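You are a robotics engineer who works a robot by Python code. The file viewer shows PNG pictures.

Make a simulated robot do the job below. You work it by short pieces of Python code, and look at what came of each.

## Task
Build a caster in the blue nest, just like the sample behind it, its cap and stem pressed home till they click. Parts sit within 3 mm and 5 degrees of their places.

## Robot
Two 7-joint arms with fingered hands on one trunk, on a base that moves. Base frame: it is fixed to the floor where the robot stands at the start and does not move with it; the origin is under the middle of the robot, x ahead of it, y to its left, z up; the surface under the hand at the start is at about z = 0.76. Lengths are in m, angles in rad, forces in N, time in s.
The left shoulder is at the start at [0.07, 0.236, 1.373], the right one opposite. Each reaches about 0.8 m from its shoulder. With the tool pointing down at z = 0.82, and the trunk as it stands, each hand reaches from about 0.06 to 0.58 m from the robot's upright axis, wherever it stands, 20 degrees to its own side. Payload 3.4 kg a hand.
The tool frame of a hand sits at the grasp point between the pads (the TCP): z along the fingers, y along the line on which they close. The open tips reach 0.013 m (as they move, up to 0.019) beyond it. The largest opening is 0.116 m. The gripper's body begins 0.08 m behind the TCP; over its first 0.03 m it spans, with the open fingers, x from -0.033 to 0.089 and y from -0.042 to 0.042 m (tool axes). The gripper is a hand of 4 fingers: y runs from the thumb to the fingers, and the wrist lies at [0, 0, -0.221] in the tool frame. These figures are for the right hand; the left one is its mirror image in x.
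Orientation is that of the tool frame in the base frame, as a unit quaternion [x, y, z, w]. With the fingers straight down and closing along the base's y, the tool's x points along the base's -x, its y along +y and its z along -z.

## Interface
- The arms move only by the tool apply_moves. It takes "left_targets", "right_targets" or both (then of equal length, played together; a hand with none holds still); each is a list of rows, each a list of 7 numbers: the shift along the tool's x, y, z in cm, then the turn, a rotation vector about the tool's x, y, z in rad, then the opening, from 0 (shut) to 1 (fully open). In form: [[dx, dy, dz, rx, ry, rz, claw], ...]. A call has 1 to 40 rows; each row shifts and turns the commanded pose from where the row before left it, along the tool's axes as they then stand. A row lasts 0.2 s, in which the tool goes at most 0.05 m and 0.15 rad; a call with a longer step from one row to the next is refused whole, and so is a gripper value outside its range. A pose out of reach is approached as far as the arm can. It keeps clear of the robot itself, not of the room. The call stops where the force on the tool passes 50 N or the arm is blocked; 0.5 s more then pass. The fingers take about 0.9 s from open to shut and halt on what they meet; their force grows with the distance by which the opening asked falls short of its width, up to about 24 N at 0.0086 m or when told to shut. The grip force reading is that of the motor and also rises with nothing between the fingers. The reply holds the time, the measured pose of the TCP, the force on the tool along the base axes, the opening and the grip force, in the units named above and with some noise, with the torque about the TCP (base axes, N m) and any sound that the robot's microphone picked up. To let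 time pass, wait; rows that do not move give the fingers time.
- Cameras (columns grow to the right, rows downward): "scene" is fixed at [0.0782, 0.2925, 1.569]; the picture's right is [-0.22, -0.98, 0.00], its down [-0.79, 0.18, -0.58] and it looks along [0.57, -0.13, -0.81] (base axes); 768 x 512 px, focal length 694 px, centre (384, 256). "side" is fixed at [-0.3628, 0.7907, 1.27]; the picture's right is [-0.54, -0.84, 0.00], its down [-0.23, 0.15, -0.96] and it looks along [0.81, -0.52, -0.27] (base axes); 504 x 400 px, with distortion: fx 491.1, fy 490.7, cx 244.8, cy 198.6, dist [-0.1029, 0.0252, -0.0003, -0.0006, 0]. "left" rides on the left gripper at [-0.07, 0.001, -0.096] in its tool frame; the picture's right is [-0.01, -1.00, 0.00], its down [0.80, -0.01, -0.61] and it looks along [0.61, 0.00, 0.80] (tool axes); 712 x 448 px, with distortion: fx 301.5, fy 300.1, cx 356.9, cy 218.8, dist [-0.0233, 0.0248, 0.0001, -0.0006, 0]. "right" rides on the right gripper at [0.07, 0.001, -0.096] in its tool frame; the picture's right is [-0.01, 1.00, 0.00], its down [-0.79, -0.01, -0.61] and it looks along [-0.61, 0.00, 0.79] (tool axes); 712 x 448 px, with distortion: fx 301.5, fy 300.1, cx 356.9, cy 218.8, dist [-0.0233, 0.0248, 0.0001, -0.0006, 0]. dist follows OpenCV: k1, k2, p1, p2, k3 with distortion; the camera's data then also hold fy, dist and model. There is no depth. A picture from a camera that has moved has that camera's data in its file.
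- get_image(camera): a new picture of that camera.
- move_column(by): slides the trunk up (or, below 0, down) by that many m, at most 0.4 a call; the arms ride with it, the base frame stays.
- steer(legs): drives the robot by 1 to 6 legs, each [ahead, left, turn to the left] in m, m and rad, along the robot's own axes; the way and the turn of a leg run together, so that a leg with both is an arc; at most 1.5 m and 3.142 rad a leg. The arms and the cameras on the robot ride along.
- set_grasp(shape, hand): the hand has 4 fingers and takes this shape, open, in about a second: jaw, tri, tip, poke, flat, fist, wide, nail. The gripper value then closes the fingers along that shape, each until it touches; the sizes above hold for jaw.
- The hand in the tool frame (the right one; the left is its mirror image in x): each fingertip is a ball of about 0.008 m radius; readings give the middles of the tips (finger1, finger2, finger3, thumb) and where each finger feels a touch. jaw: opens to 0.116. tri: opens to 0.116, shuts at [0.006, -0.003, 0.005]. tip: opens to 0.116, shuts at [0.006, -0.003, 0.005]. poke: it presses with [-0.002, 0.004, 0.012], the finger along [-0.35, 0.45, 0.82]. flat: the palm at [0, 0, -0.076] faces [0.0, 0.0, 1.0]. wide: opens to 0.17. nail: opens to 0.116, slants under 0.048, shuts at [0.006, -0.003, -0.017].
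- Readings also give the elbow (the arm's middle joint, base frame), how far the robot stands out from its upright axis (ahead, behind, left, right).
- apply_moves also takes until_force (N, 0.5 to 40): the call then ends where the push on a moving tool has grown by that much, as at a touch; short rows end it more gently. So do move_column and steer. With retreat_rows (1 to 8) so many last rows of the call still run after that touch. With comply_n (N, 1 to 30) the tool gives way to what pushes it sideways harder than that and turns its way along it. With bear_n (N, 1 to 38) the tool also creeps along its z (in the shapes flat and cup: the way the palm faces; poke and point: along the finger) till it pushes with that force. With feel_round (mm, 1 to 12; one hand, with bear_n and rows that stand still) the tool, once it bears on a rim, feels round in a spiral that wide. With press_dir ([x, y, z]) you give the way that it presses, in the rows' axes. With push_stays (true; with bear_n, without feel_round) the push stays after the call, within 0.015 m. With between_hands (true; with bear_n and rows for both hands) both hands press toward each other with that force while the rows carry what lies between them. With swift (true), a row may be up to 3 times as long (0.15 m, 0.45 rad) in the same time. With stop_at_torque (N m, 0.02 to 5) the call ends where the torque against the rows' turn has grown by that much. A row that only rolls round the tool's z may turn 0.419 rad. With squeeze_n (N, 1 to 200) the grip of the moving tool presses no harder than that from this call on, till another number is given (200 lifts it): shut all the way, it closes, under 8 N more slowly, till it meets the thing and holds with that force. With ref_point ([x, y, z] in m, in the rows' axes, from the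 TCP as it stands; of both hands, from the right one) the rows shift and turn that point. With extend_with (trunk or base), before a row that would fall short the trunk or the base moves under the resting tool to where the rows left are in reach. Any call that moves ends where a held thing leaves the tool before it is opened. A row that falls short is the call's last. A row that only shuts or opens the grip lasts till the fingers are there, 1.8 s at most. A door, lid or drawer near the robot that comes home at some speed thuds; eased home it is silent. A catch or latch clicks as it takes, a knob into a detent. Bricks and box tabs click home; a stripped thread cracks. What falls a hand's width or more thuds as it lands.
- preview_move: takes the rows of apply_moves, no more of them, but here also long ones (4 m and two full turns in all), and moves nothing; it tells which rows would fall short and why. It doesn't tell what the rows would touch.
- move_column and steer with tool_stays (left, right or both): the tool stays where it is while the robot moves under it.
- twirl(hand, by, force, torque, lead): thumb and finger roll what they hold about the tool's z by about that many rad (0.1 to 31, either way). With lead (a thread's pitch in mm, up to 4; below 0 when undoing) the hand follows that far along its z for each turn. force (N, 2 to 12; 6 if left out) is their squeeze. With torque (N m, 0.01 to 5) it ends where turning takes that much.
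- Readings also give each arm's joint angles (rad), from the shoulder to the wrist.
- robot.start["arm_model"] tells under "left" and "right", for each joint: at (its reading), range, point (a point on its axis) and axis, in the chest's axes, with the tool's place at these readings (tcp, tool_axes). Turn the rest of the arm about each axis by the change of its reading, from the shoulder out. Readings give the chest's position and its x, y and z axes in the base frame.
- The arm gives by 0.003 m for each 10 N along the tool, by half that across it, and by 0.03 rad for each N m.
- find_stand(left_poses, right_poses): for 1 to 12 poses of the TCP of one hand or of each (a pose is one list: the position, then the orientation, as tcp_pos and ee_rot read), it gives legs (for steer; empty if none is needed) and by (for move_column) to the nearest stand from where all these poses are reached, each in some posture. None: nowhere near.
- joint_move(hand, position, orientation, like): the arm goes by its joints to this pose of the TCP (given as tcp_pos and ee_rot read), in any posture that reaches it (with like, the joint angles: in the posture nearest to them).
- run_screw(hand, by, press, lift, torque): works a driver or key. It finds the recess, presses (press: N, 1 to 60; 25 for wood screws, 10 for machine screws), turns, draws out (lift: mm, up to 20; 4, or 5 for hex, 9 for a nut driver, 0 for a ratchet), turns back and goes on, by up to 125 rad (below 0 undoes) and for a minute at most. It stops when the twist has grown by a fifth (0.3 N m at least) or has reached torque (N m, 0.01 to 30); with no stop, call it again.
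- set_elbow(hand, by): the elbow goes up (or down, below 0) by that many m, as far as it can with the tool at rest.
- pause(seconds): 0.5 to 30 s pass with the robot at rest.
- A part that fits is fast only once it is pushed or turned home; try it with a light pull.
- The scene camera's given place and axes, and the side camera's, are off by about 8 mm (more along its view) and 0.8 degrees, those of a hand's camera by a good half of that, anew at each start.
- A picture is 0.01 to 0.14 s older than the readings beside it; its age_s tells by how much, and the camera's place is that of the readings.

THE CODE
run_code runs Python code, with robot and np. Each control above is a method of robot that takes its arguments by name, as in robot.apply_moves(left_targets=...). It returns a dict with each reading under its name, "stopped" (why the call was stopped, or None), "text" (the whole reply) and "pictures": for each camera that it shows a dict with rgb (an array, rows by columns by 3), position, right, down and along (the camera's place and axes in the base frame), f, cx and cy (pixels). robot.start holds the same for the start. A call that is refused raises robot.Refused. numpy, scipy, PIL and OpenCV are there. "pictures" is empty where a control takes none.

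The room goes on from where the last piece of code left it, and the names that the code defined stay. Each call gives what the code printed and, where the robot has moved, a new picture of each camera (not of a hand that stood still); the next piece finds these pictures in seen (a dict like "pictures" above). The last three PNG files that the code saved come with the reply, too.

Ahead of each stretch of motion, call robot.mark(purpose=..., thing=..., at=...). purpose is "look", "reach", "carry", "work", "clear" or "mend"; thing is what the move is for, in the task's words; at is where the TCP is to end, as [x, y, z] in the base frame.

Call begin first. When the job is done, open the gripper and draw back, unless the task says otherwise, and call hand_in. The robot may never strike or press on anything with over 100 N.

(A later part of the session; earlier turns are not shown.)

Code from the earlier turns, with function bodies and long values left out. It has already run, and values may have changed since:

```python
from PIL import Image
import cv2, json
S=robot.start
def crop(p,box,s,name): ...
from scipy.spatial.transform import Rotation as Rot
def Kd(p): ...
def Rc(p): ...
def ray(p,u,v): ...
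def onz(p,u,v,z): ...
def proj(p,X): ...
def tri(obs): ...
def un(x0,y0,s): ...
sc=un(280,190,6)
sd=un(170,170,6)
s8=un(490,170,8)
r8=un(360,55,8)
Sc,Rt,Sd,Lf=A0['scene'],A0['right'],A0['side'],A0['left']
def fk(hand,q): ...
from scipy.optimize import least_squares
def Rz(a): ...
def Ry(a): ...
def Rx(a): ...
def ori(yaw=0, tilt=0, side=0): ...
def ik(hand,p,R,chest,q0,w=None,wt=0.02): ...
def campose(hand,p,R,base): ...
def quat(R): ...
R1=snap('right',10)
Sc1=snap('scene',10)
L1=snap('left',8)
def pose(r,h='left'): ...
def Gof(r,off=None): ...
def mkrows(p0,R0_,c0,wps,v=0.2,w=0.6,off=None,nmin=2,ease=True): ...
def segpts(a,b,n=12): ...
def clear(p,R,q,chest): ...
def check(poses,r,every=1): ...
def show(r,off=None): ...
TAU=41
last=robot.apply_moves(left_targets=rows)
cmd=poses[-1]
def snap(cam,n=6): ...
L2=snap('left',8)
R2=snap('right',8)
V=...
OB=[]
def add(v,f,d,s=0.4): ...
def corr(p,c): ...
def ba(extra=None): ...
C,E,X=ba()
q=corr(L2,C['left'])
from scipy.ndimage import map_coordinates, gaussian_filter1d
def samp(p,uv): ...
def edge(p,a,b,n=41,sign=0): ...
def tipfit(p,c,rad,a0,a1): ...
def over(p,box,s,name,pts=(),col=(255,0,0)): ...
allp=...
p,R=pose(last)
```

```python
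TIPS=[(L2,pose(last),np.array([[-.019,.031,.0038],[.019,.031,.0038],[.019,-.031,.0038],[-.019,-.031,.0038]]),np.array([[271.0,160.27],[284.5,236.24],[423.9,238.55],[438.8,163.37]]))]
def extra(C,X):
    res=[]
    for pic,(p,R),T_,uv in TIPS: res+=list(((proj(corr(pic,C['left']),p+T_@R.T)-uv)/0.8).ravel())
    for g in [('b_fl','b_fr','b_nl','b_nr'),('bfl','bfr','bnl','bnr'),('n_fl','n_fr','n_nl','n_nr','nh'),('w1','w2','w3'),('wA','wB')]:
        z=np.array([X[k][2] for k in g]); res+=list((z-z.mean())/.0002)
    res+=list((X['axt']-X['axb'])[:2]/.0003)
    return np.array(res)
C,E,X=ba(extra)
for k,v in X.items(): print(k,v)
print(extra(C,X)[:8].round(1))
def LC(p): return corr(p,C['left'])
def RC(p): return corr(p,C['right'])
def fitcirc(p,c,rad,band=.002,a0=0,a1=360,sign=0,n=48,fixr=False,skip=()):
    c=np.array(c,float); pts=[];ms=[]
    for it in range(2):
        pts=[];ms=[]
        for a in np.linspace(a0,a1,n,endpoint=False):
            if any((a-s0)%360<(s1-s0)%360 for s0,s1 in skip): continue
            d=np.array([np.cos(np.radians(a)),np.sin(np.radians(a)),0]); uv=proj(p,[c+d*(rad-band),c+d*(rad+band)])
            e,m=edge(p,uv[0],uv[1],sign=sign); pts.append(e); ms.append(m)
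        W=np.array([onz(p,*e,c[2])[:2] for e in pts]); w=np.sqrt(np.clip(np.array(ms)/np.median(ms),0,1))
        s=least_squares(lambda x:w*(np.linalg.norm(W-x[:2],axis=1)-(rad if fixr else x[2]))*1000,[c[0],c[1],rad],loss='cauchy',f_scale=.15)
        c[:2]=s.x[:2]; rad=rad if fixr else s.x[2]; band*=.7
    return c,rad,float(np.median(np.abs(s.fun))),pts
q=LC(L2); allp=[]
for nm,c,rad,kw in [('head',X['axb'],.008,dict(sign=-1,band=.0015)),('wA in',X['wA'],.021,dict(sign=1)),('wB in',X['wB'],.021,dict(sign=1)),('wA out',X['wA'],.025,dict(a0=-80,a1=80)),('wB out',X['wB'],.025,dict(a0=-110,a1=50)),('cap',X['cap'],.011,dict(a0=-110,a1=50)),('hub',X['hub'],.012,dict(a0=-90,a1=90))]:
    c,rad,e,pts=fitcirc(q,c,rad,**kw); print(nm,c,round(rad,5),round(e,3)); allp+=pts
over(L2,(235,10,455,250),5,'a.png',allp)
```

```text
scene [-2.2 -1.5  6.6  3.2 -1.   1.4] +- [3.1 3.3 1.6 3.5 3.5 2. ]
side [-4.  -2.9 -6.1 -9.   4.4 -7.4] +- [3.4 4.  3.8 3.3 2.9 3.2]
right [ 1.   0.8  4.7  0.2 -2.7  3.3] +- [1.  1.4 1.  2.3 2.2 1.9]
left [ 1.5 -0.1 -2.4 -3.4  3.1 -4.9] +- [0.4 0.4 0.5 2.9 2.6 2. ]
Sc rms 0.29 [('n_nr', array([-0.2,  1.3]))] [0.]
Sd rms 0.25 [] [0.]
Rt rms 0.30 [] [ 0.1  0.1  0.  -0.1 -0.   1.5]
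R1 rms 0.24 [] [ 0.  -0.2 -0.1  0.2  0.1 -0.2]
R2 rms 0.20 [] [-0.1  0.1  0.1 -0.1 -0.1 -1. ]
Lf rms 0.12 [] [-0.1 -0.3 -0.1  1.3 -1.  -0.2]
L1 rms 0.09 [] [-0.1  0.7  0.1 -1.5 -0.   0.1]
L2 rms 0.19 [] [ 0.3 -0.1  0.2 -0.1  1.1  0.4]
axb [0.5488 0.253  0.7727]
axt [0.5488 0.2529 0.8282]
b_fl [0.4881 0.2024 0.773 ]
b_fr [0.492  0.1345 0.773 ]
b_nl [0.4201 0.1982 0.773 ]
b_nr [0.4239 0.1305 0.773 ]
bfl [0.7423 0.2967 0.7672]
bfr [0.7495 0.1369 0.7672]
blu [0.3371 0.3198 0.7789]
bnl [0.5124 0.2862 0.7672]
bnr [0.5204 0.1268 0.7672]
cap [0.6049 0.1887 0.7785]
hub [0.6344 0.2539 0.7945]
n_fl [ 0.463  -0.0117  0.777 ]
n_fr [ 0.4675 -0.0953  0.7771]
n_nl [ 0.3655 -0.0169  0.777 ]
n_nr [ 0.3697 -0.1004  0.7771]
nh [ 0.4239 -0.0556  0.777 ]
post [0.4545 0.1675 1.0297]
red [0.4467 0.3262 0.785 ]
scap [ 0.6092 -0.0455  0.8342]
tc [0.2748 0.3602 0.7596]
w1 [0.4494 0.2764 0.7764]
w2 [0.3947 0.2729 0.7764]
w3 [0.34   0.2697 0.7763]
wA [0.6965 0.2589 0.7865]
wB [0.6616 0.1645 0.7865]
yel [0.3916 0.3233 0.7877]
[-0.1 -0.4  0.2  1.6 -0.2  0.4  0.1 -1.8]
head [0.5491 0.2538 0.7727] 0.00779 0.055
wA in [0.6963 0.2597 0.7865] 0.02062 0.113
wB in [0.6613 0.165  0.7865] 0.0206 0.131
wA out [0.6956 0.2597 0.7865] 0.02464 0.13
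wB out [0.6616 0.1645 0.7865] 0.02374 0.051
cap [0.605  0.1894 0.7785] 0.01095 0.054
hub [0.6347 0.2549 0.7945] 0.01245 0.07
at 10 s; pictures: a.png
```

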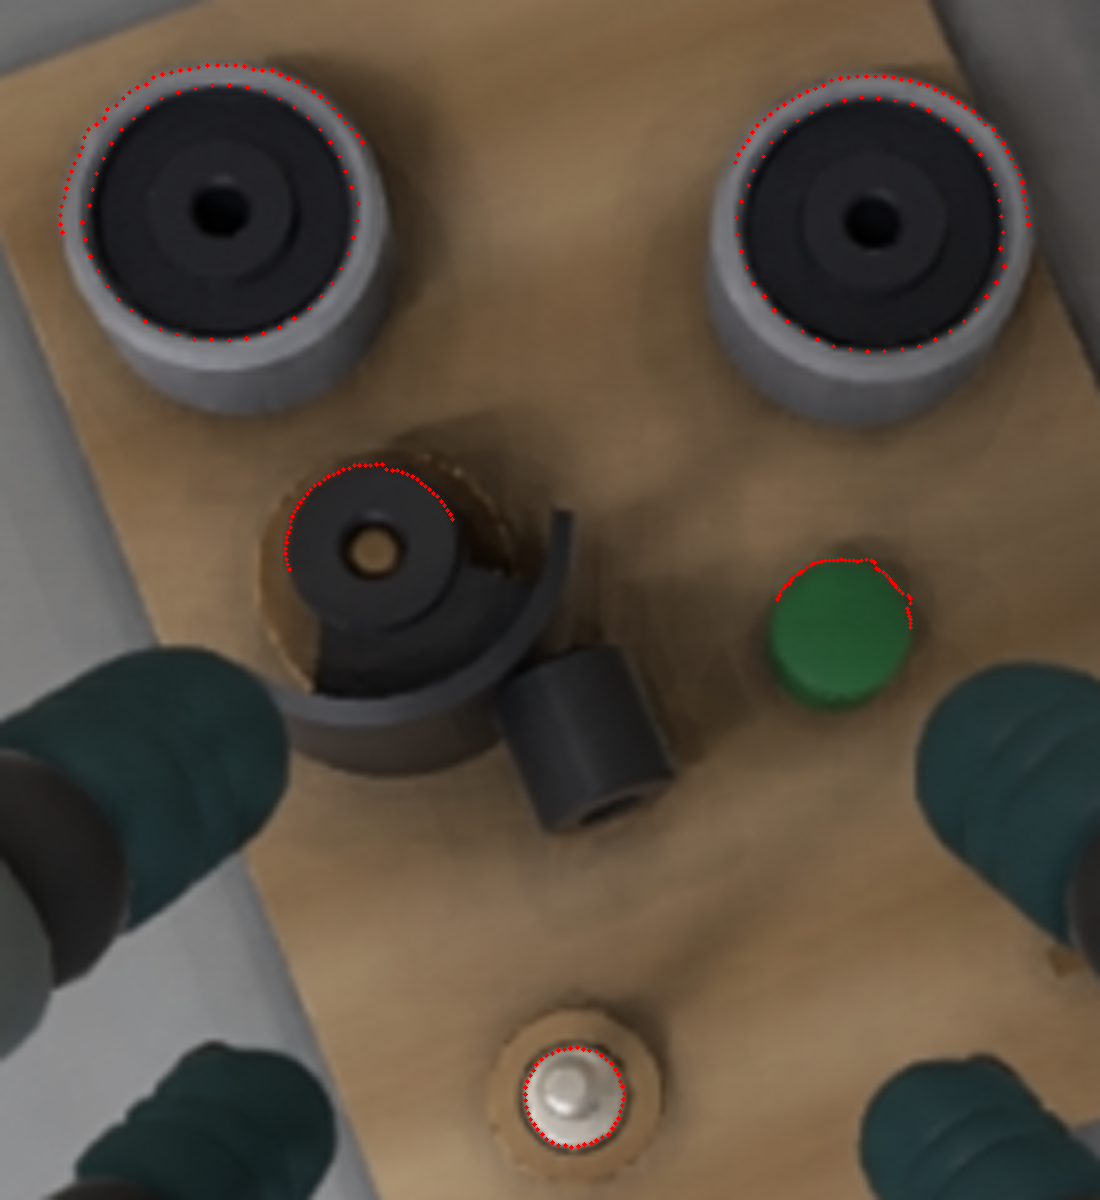

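```python
POST=np.array([0.4545,0.1675]); GOFF=np.array([0.019,0,0.004])
claw=0.4
def go(wps,v=0.2,w=0.6,off=None,chk=True,nmin=2,ease=True,quiet=False,**kw):
    global last,claw
    p0,Rr=pose(last)
    rows,poses=mkrows(p0,Rr,claw,wps,v=v,w=w,off=off,nmin=nmin,ease=ease)
    if chk: check(poses,last,every=1 if len(poses)<12 else 2)
    last=robot.apply_moves(left_targets=rows,**kw); claw=wps[-1][2]
    if not quiet: show(last,off)
    return last
def tcp(G,R,off=None): return (np.array(G)-R@(GOFF if off is None else off)).round(4).tolist()
Ra=ori(-20,TAU); Ga=np.array([0.549,0.2535,0.812])
robot.mark(purpose='reach',thing='axle',at=tcp(Ga,Ra))
go([(Ga+[0,0,.03],Ra,0.26),(Ga,Ra,0.2)],v=0.1)
L3=snap('left',6); q=LC(L3)
c,rad,e,pts=fitcirc(q,[.549,.2535,.7727],.0078,sign=-1,band=.0015); print(c,rad,e)
over(L3,(280,160,430,300),7,'a.png',pts+list(proj(q,[Gof(last)])))
```

```text
min clearance post 0.055 shelf 0.054 ikerr 0.0000 end q [ 0.17  0.66 -0.35  1.74  0.65 -0.94  1.61] elbow [0.135 0.396 0.99 ]
t 12.1 stop None G [0.5475 0.2513 0.8127] rpy [-40.87   0.08 -20.  ] F [-0.3, 0.0, -0.3] M [-0.01, 0.0, 0.0] w 0.0246 gf 0.1 elbow [0.1326, 0.4012, 0.9914]
   tips [[-0.0193, 0.0191, 0.0041], [0.0186, 0.0211, 0.0043], [0.0191, -0.0205, 0.0043], [-0.0188, -0.0207, 0.0038]] q [0.169, 0.675, -0.358, 1.759, 0.653, -0.944, 1.628] chest [0.0016, 0.0006, 1.2042]
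   >> left joints allow a turn about the tool's z of: [6.283, -2.094]
[0.5485 0.2537 0.7727] 0.007775257638884794 0.06392930825721566
at 12 s; pictures: scene, left, side, a.png
```

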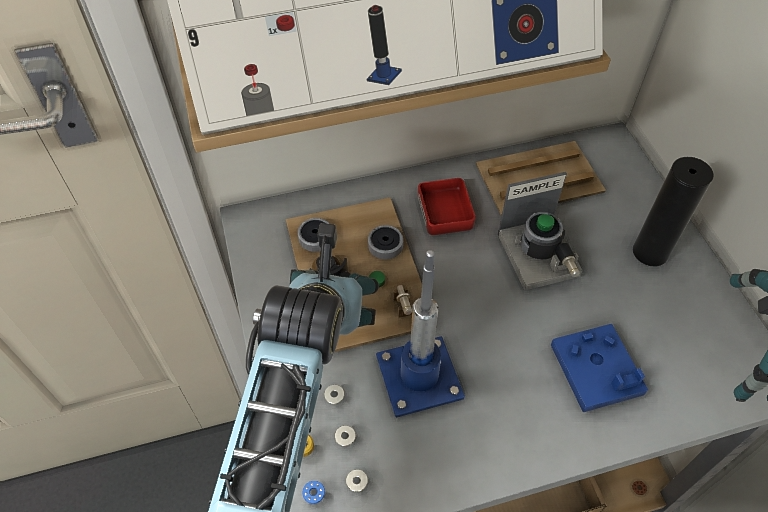

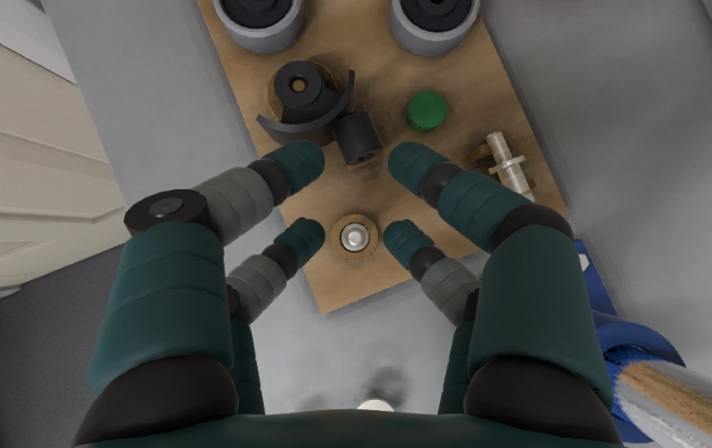

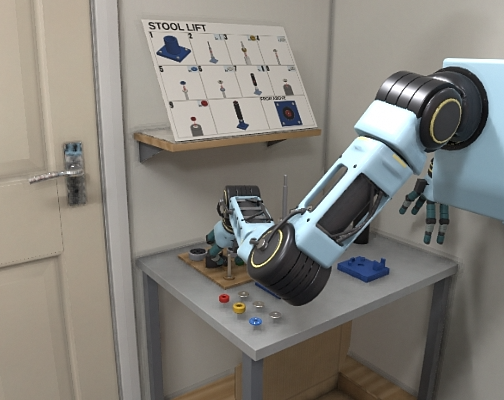

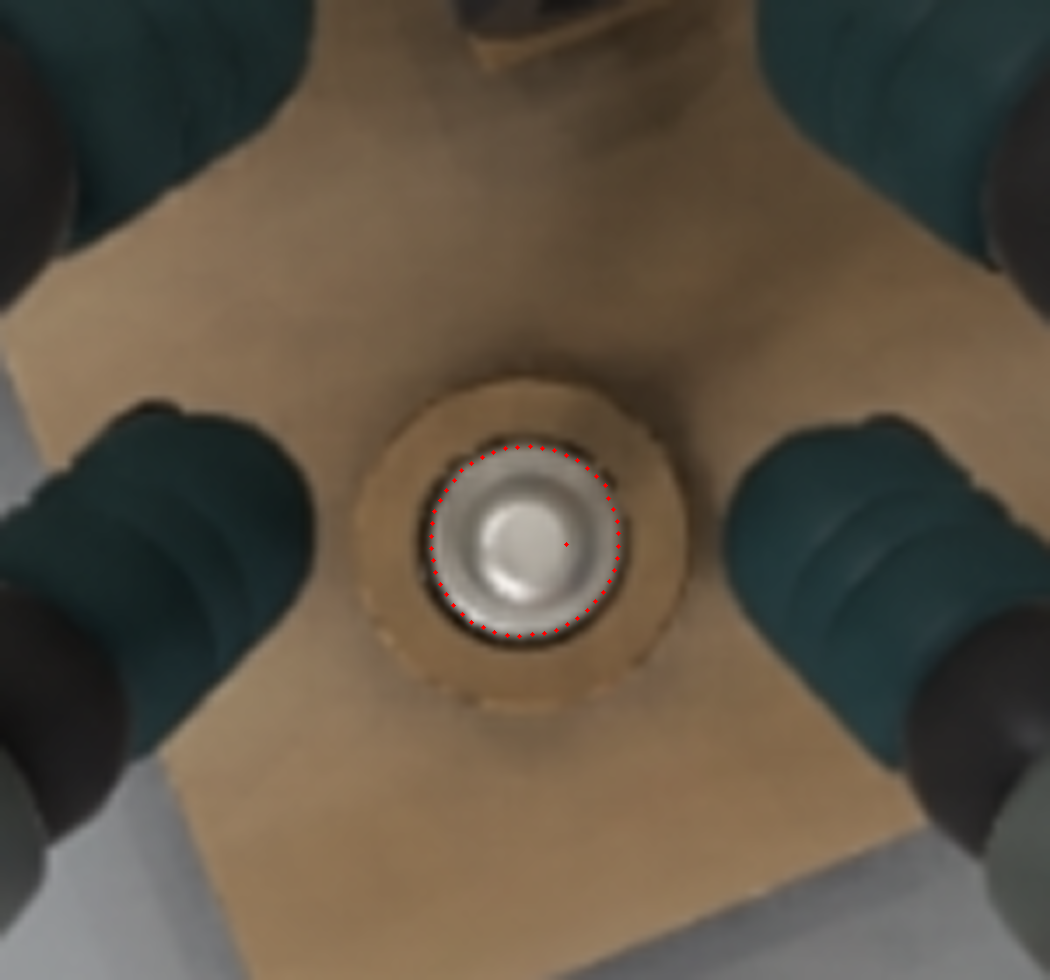

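```python
def mount(pic,p,R): 
    return R.T@(np.array(pic['position'])-p), Rot.from_matrix(R.T@Rc(pic).T).as_rotvec()
print('start',*mount(Lf,*pose(S)))
print('L2 ',*mount(L2,*TIPS[0][1]),' cmd',*mount(L2,*cmd))
print('L3 ',*mount(L3,*pose(last)))
print('L3 in reply',*mount(last['pictures']['left'],*pose(last)) if 'left' in last['pictures'] else ('none',))
print('L3 seen',*mount(seen['left'],*pose(last)))
print('L3 vs target',*mount(L3,np.array(tcp(Ga,Ra)),Ra))
print('R start',*mount(Rt,*pose(S,'right')))
print('R2',*mount(R2,*pose(last,'right')), last['right_tcp_pos'], snap('right',1)['position'],R2['position'])
print(robot.preview_move(left_targets=[[0,0,0,0,0,0,0.2]])['text'])
p,R=pose(last); print([(p+R@t).round(4) for t in last['left_fingertips']])
for c,rad,a0,a1 in [((304,161),22,-45,115),((308,235),17,-35,80),((400,237.5),17,100,215),((409,163),21,65,225)]:
    x,e,pts=tipfit(L3,np.array(c),rad,a0,a1); print(x,e)
print(proj(q,[[.5485,.2537,.812]]))
```

```text
start [-0.0686  0.     -0.0952] [-0.51    0.5123 -1.5196]
L2  [-0.068   0.0014 -0.0956] [-0.508   0.5121 -1.5163]  cmd [-0.0681 -0.0001 -0.0959] [-0.5108  0.5129 -1.5154]
L3  [-0.0671  0.0043 -0.095 ] [-0.5073  0.5135 -1.5171]
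L3 in reply none
L3 seen [-0.0671  0.0043 -0.095 ] [-0.5073  0.5135 -1.5171]
L3 vs target [-0.0673  0.0016 -0.0958] [-0.5101  0.5142 -1.5162]
R start [ 0.0693 -0.0003 -0.0954] [-0.5085 -0.5118  1.5162]
R2 [ 0.0698  0.0004 -0.0954] [-0.51   -0.5096  1.5177] [0.3672, -0.2004, 0.8759] [ 0.3175 -0.2659  0.9608] [ 0.3175 -0.2659  0.9608]
every row is in reach
left fingertips at the last pose, as now bent (base frame): [[0.582, 0.262, 0.837], [0.556, 0.273, 0.811], [0.542, 0.234, 0.811], [0.568, 0.225, 0.837]]
[array([0.5813, 0.2593, 0.8378]), array([0.5552, 0.271 , 0.8128]), array([0.5406, 0.232 , 0.8124]), array([0.5671, 0.2221, 0.8376])]
[303.2752 160.6035  20.5879] 0.2600788227737903
[307.413  235.5463  16.9984] 0.12874035029609732
[399.5782 237.2035  16.8365] 1.9695932411909884
[408.2887 162.5921  20.2665] 0.19057246132957292
[[354.5801 236.7954]]
at 12 s; pictures: scene, side
```

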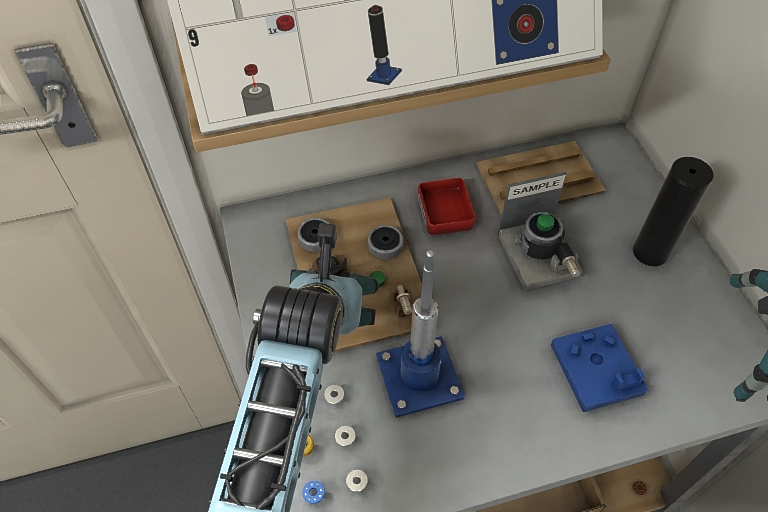

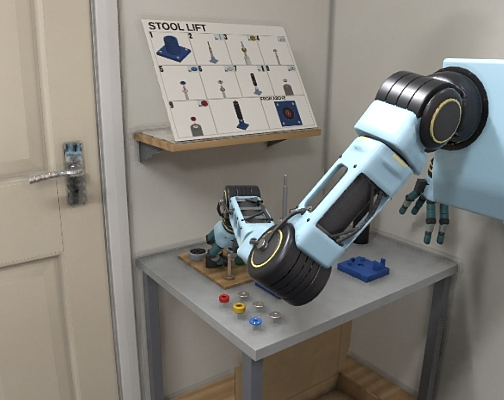

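```python
MP=np.array([-0.068,0.0014,-0.0956]); MR=Rot.from_rotvec([-0.5095,0.513,-1.517]).as_matrix()
def tpose(pic):
    R=Rc(pic).T@MR.T; return np.array(pic['position'])-R@MP,R
def now():
    return tpose(robot.get_image(camera='left')['pictures']['left'])
def go(wps,v=0.2,w=0.6,off=None,chk=True,nmin=2,ease=True,quiet=False,tail=0,**kw):
    global last,claw
    p0,Rr=now()
    rows,poses=mkrows(p0,Rr,claw,wps,v=v,w=w,off=off,nmin=nmin,ease=ease)
    rows+=[[0,0,0,0,0,0,rows[-1][6]]]*tail
    if chk: check(poses,last,every=1 if len(poses)<12 else 2)
    last=robot.apply_moves(left_targets=rows,**kw); claw=wps[-1][2]
    if not quiet: show(last,off)
    return last
def Gnow(pic=None,off=None):
    p,R=now() if pic is None else tpose(pic); return p+R@(GOFF if off is None else off)
def grip(c,n=1,**kw):
    global last,claw
    last=robot.apply_moves(left_targets=[[0,0,0,0,0,0,c]]*n,**kw); claw=c; show(last)
print(Gnow())
grip(0,squeeze_n=12)
L4=snap('left',6); q=LC(L4); print(Gnow(L4))
crop(L4,(280,160,430,300),7,'a.png')
```

```text
[0.5483 0.2539 0.8118]
t 14.0 stop None G [0.5475 0.2514 0.8126] rpy [-40.87   0.08 -20.  ] F [0.1, -0.3, 0.1] M [-0.01, 0.0, 0.01] w 0.0022 gf 12.5 elbow [0.1326, 0.4012, 0.9914]
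   tips [[-0.0189, 0.0051, 0.0032], [0.0191, 0.008, 0.0039], [0.0181, -0.011, 0.004], [-0.0194, -0.0047, 0.0033]] q [0.169, 0.675, -0.358, 1.759, 0.653, -0.944, 1.628] chest [0.0016, 0.0007, 1.2042]
   >> left_touch: [-, [0.0182, 0.002, 0.0034], [0.0191, -0.0053, 0.0042], -]
   >> left joints allow a turn about the tool's z of: [6.283, -2.094]
[0.5483 0.254  0.8118]
at 14 s; pictures: scene, left, side, a.png
```

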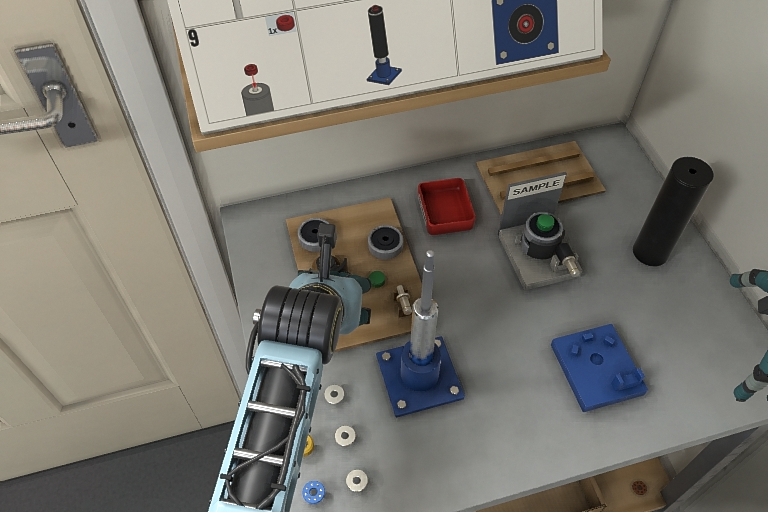

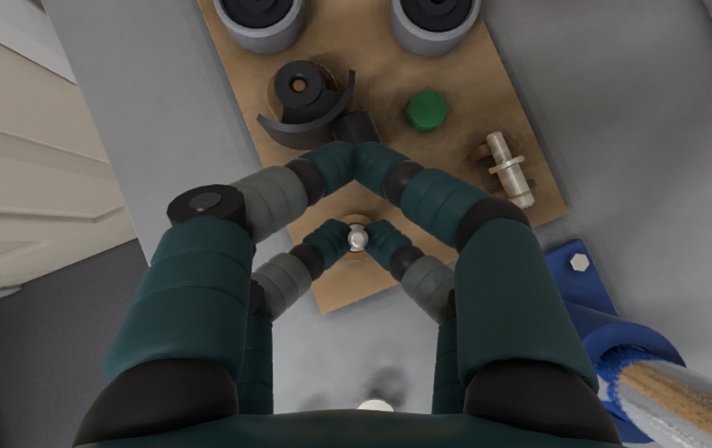

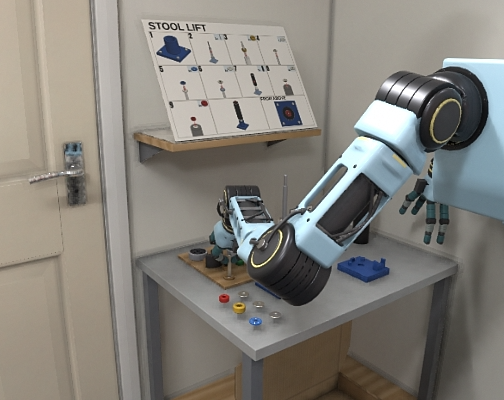

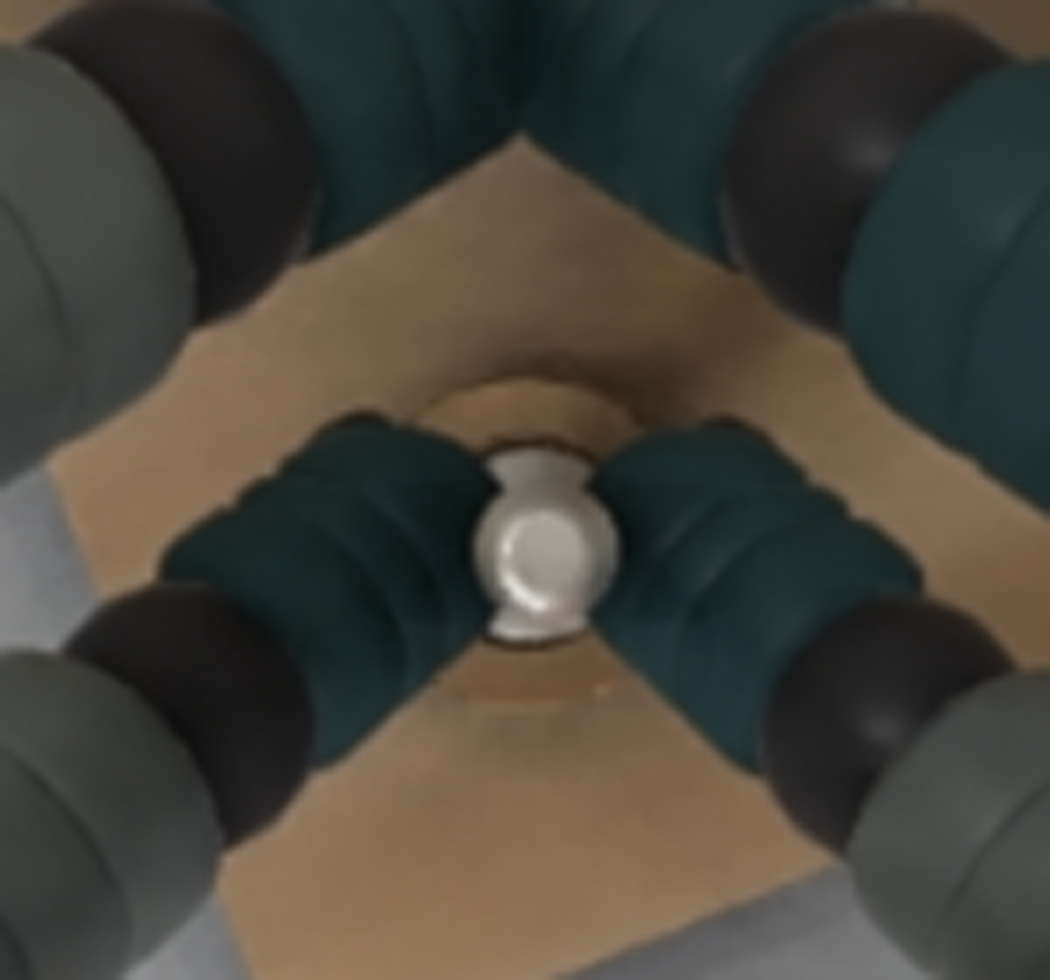

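```python
def clear(p,R,q,chest,wid=.06):
    _,_,pts,_=fk('left',q); el=pts[3]+chest; wr=p+R@[0,0,-.221]
    B=[(x,.055) for x in [el]]+[(x,.043) for x in segpts(el,wr)]+[(wr,.05)]+[(x,.043) for x in segpts(wr,p+R@[0,0,-.1],6)]+[(p+R@[-.07,0,-.1],.025),(p+R@[.04,0,-.1],.02)]
    B+=[(p+R@[x,y,z],.013) for x in(-.019,.019) for y,z in((.058,-.04),(-.058,-.04),(wid/2+.008,0),(-wid/2-.008,0))]+[(p+R@GOFF,.028)]
    dp=min(np.hypot(np.linalg.norm(x[:2]-POST),max(0,x[2]-1.03))-r_-(.025 if x[2]<.85 else .015 if x[2]<.96 else .006) for x,r_ in B)
    ds=min(np.linalg.norm([max(0,(0.607-0.06*(x[1]+.065))-x[0]),max(0,x[1]-.37,-.07-x[1]),max(0,1.073-x[2])])-r_ for x,r_ in B)
    return dp,ds,el
def check(poses,r,every=1,verbose=False):
    q=np.array(r['left_joint angles']); chest=np.array(r['chest position']); out=[];Q=[]
    for p,R in poses[::every]:
        q,e=ik('left',p,R,chest,q,wt=0.01); dp,ds,el=clear(p,R,q,chest); out.append((dp,ds,e)); Q.append(q)
        if verbose: print((p+R@GOFF).round(3),'post %.3f'%dp,q.round(2),el.round(3))
    o=np.array(out); print('min clearance post %.3f shelf %.3f ikerr %.4f maxq4 %.2f'%(o[:,0].min(),o[:,1].min(),o[:,2].max(),np.array(Q)[:,3].max()),'end q',q.round(2),'elbow',el.round(3))
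def plan(wps,verbose=False,**kw):
    p0,Rr=now(); rows,poses=mkrows(p0,Rr,claw,wps,**kw); print(len(rows),'rows'); check(poses,last,verbose=verbose); print(robot.preview_move(left_targets=rows)['text'])
NH=np.array([0.4239,-0.0556,0.777])
def lane(z,c): return [((0.42,0.295,z),ori(-45,TAU),c),((0.355,0.21,z),ori(-62,TAU),c),((0.35,0.09,z),ori(-58,TAU),c)]
G0=Gnow()
W=[(G0+[0,0,.025],Ra,0),((0.515,0.28,0.865),ori(-26,TAU),0)]+lane(0.872,0)+[((0.405,-0.03,0.865),ori(-43,TAU),0),((NH[0],NH[1],0.845),ori(-40,TAU),0)]
plan(W,verbose=True,v=0.18)
```

```text
19 rows
[0.548 0.254 0.819] post 0.035 [ 0.18  0.68 -0.36  1.75  0.67 -0.95  1.62] [0.135 0.399 0.994]
[0.548 0.254 0.838] post 0.035 [ 0.19  0.7  -0.34  1.8   0.68 -1.    1.64] [0.137 0.403 0.998]
[0.529 0.272 0.86 ] post 0.039 [ 0.12  0.8  -0.26  1.89  0.82 -1.01  1.57] [0.12  0.427 1.015]
[0.499 0.284 0.867] post 0.040 [-0.02  0.91 -0.16  1.97  0.98 -0.97  1.45] [0.094 0.449 1.033]
[0.463 0.291 0.87 ] post 0.050 [-0.21  0.98  0.    2.04  1.15 -0.94  1.27] [0.065 0.463 1.05 ]
[0.429 0.295 0.872] post 0.060 [-0.4   0.98  0.17  2.1   1.29 -0.97  1.07] [0.037 0.465 1.058]
[0.401 0.288 0.872] post 0.072 [-0.51  0.96  0.27  2.14  1.38 -1.01  0.91] [0.019 0.464 1.06 ]
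[0.375 0.259 0.872] post 0.069 [-0.56  0.96  0.26  2.22  1.4  -1.03  0.84] [0.012 0.464 1.063]
[0.358 0.223 0.872] post 0.044 [-0.54  0.97  0.18  2.29  1.34 -1.02  0.87] [0.015 0.464 1.061]
[0.353 0.19  0.872] post 0.030 [-0.45  0.95  0.04  2.35  1.22 -1.03  0.99] [0.025 0.458 1.049]
[0.351 0.155 0.872] post 0.027 [-0.34  0.87 -0.11  2.39  1.05 -1.07  1.12] [0.035 0.442 1.027]
[0.35  0.119 0.872] post 0.030 [-0.25  0.76 -0.26  2.41  0.87 -1.14  1.23] [0.046 0.419 1.001]
[0.35  0.085 0.872] post 0.048 [-0.17  0.65 -0.4   2.41  0.7  -1.21  1.33] [0.056 0.391 0.979]
[0.358 0.051 0.871] post 0.061 [-0.1   0.51 -0.52  2.37  0.53 -1.27  1.42] [0.069 0.357 0.958]
[0.375 0.018 0.87 ] post 0.077 [-0.03  0.37 -0.62  2.29  0.36 -1.31  1.51] [0.085 0.319 0.943]
[ 0.394 -0.012  0.867] post 0.097 [ 0.03  0.24 -0.69  2.18  0.22 -1.33  1.59] [0.1   0.282 0.936]
[ 0.41  -0.038  0.862] post 0.117 [ 0.08  0.14 -0.74  2.07  0.13 -1.32  1.64] [0.112 0.255 0.934]
[ 0.42  -0.051  0.849] post 0.129 [ 0.1   0.09 -0.75  1.99  0.08 -1.28  1.67] [0.117 0.242 0.934]
[ 0.424 -0.056  0.845] post 0.133 [ 0.1   0.08 -0.76  1.96  0.07 -1.26  1.68] [0.118 0.237 0.934]
min clearance post 0.027 shelf 0.071 ikerr 0.0000 maxq4 2.41 end q [ 0.1   0.08 -0.76  1.96  0.07 -1.26  1.68] elbow [0.118 0.237 0.934]
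every row is in reach
left fingertips at the last pose, as now bent (base frame): [[0.449, -0.07, 0.871], [0.429, -0.05, 0.845], [0.417, -0.065, 0.845], [0.442, -0.078, 0.871]]
at 14 s; pictures: scene, side
```

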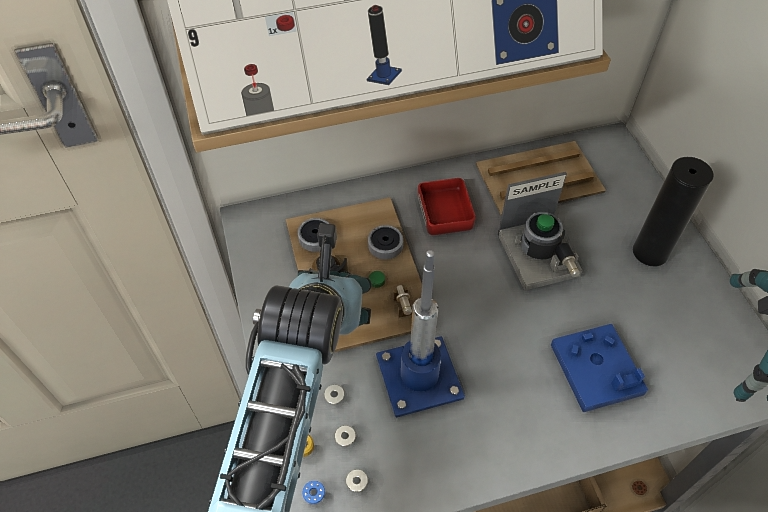

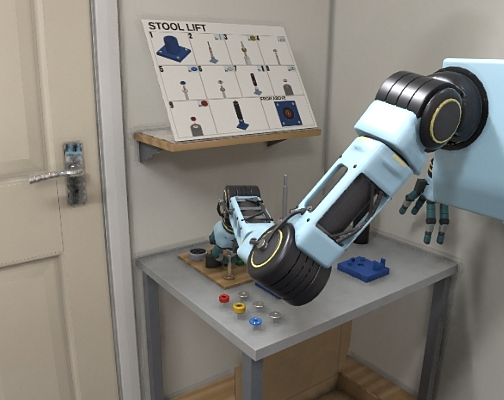

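```python
def lane(z,c): return [((0.415,0.30,z),ori(-45,TAU),c),((0.345,0.215,z),ori(-66,TAU),c),((0.34,0.09,z),ori(-62,TAU),c)]
Rn=ori(-40,TAU)
W=[(G0+[0,0,.025],Ra,0),((0.515,0.28,0.865),ori(-26,TAU),0)]+lane(0.868,0)+[((0.405,-0.03,0.865),ori(-43,TAU),0),((NH[0],NH[1],0.845),Rn,0)]
robot.mark(purpose='carry',thing='axle',at=tcp([NH[0],NH[1],0.818],Rn))
go(W,v=0.17)
L5=snap('left',6); R3=snap('right',8); print(Gnow(L5))
crop(L5,(250,120,470,340),5,'a.png'); crop(R3,(300,200,480,400),5,'b.png')
```

```text
min clearance post 0.035 shelf 0.071 ikerr 0.0001 maxq4 2.41 end q [ 0.05  0.04 -0.71  1.99  0.05 -1.28  1.6 ] elbow [0.104 0.227 0.932]
t 19.4 stop None G [ 0.4248 -0.055   0.8452] rpy [-41.31   0.5  -40.05] F [0.3, 0.3, -1.1] M [-0.02, 0.0, -0.02] w 0.0022 gf 11.7 elbow [0.1343, 0.2554, 0.9372]
   tips [[-0.0189, 0.0051, 0.0032], [0.0179, 0.0071, 0.004], [0.0181, -0.011, 0.004], [-0.0194, -0.0047, 0.0033]] q [0.157, 0.141, -0.817, 1.967, 0.087, -1.255, 1.756] chest [0.0012, 0.0005, 1.205]
   >> left_touch: [-, [0.0185, 0.0021, 0.0042], [0.019, -0.0049, 0.0029], -]
   >> left joints allow a turn about the tool's z of: [6.283, -0.873]
[ 0.4254 -0.0564  0.8469]
at 19 s; pictures: scene, left, side, a.png, b.png
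```

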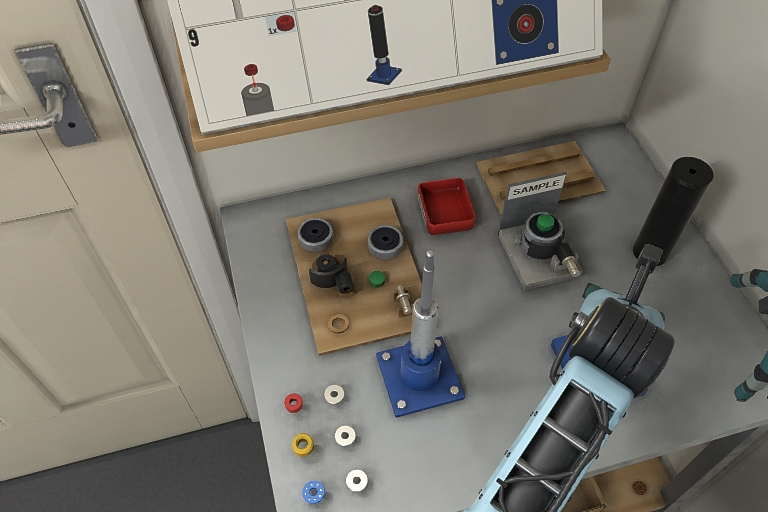

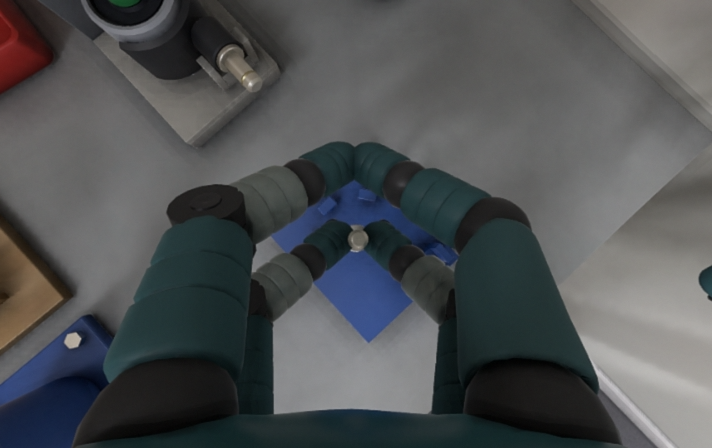

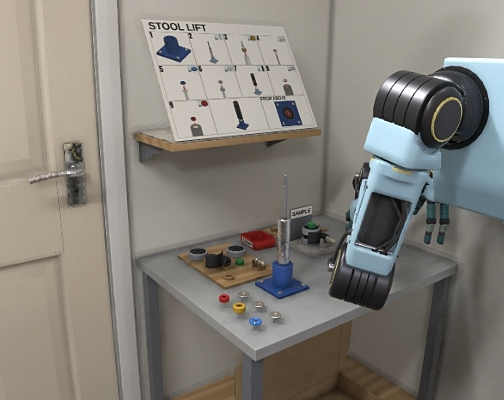

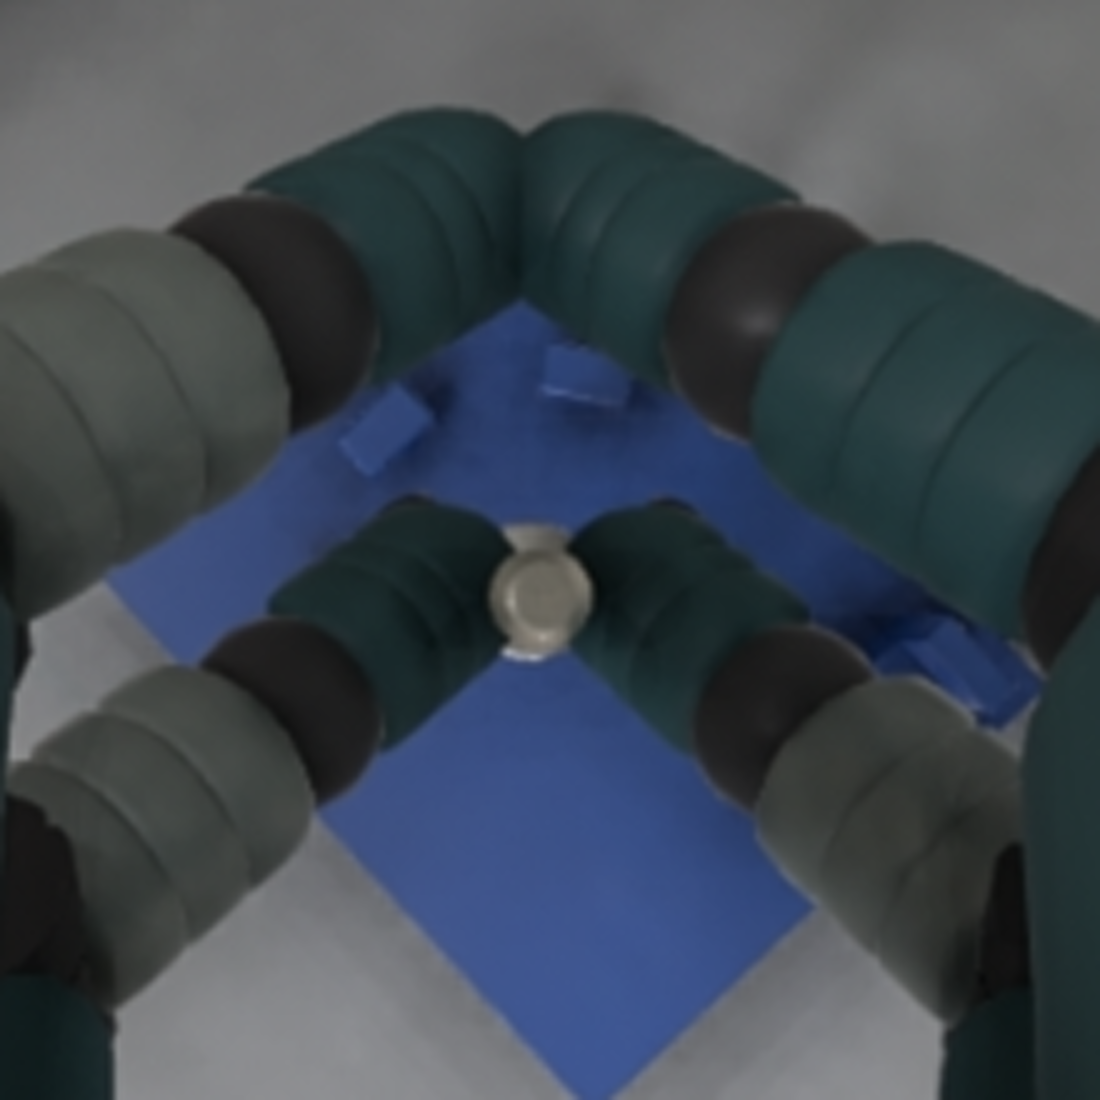

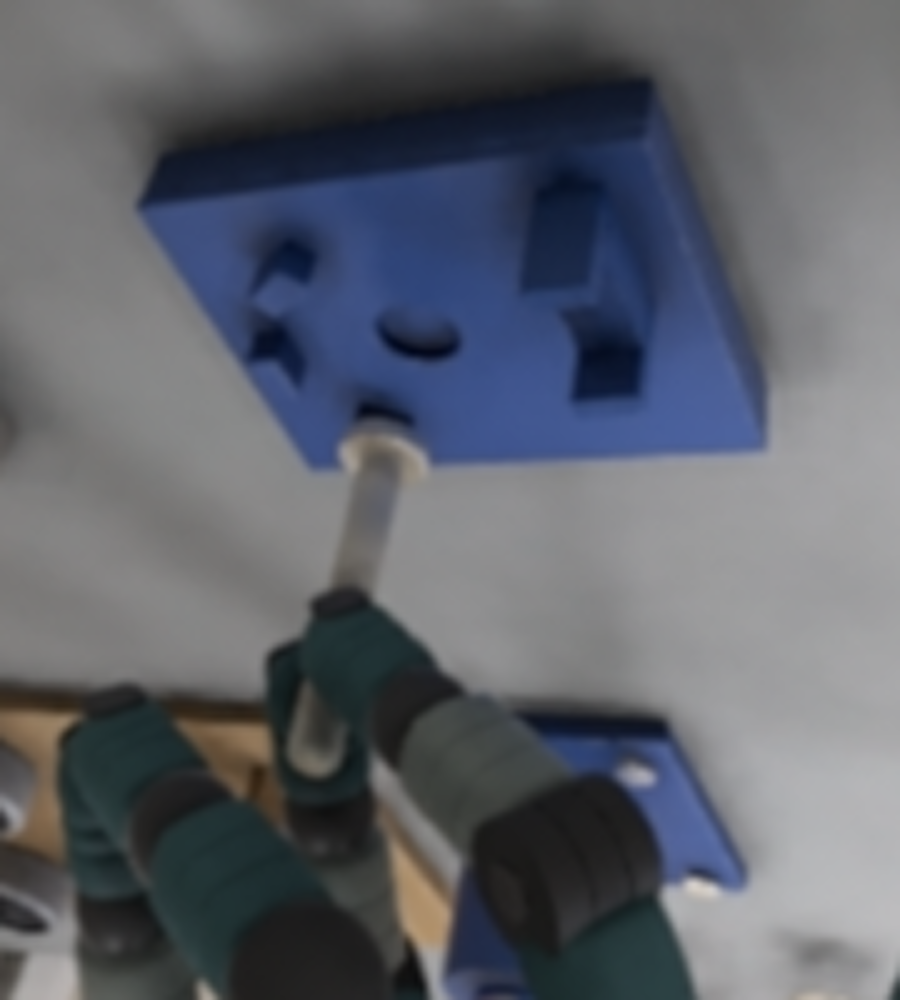

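```python
def fitline(p,A,B,band=.002,n=20,sign=0):
    A=np.array(A,float);B=np.array(B,float); d=(B-A)/np.linalg.norm(B-A); nn=np.array([-d[1],d[0],0]); pts=[]
    for s in np.linspace(0,1,n):
        c=A+(B-A)*s; uv=proj(p,[c-nn*band,c+nn*band]); pts.append(edge(p,uv[0],uv[1],sign=sign)[0])
    Wd=np.array([onz(p,*e,A[2]) for e in pts]); t=(Wd-A)@d; o=(Wd-A)@nn
    s=least_squares(lambda x:(x[0]+x[1]*t-o)*1000,[np.median(o),0],loss='cauchy',f_scale=.1)
    return A+nn*s.x[0],(d+nn*s.x[1])/np.hypot(1,s.x[1]),float(np.median(np.abs(s.fun))),pts
def isect(a,d,b,e):
    t=np.linalg.lstsq(np.c_[d[:2],-e[:2]],(b-a)[:2],rcond=None)[0]; return a+d*t[0]
ZN=0.777; yawN=3.0
def NP(x,y,z=0): return NH+Rz(yawN)@[x,y,z]
def SC(p): return corr(p,C['scene'])
# recess against edges in the right views
for nm,q in [('R1',RC(R1)),('R2',RC(R2))]:
    a,d,e1,p1=fitline(q,NP(-.05,.042),NP(.035,.042)); b,e,e2,p2=fitline(q,NP(-.056,-.035),NP(-.056,.036),band=.0015); f_,g,e3,p3=fitline(q,NP(.042,-.035),NP(.042,.036)); h,k,e4,p4=fitline(q,NP(-.05,-.042),NP(.035,-.042))
    c,rad,e5,p5=fitcirc(q,NH,.0085,band=.0015)
    dist=lambda a,d:abs(np.cross(d[:2],(c-a)[:2]))
    print(nm,c,round(rad,4),'left',dist(a,d).round(4),'near',dist(b,e).round(4),'far',dist(f_,g).round(4),'right',dist(h,k).round(4),np.degrees([np.arctan2(d[1],d[0]),np.arctan2(-e[0],e[1]),np.arctan2(-g[0],g[1]),np.arctan2(k[1],k[0])]).round(2),np.round([e1,e2,e3,e4,e5],2))
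over(R2,(320,205,460,300),8,'b.png',p1+p2+p3+p4+p5)
q=LC(L5)
a,d,e1,p1=fitline(q,NP(-.053,.042),NP(-.005,.042),band=.003); a2,d2,e1b,p1b=fitline(q,NP(.028,.042),NP(.038,.042),band=.003); b,e,e2,p2=fitline(q,NP(-.056,.002),NP(-.056,.039),band=.003)
cn=isect(a,d,b,e); print('corner',cn,np.degrees([np.arctan2(d[1],d[0]),np.arctan2(-e[0],e[1]),np.arctan2(a2[1]-cn[1],a2[0]-cn[0])]),e1,e2)
print('hole from corner',cn+Rz(yawN)@[.056,-.042,0])
Gz=Gnow(L5)[2]
c1,rad,e,p3=fitcirc(q,onz(q,355.5,238,Gz-.0391),.0078,band=.0012,fixr=True,sign=-1,skip=[(-20,120),(160,300)],n=90); print('head',c1,e)
c2,rad,e,p4=fitcirc(q,onz(q,358,239,Gz+.012),.004,band=.001,sign=-1,skip=[(-85,5),(100,185)],n=60); print('shaft top',c2,rad,e)
over(L5,(260,180,430,350),7,'a.png',p1+p1b+p2+p3+p4)
```

```text
R1 [ 0.4242 -0.0554  0.777 ] 0.0088 left 0.0421 near 0.0562 far 0.0421 right 0.0418 [3.16 3.29 3.   3.19] [0.08 0.06 0.06 0.05 0.06]
R2 [ 0.424  -0.0556  0.777 ] 0.0083 left 0.0421 near 0.0566 far 0.0422 right 0.0419 [3.09 3.08 3.32 3.17] [0.08 0.04 0.05 0.06 0.02]
corner [ 0.3658 -0.0188  0.777 ] [3.509  3.4683 3.4872] 0.022816456036092614 0.034887089701748975
hole from corner [ 0.424  -0.0578  0.777 ]
head [ 0.4251 -0.0565  0.8078] 0.06956830828179233
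shaft top [ 0.424  -0.0571  0.8589] 0.004133112605445583 0.017842355070988105
at 19 s; pictures: b.png, a.png
```

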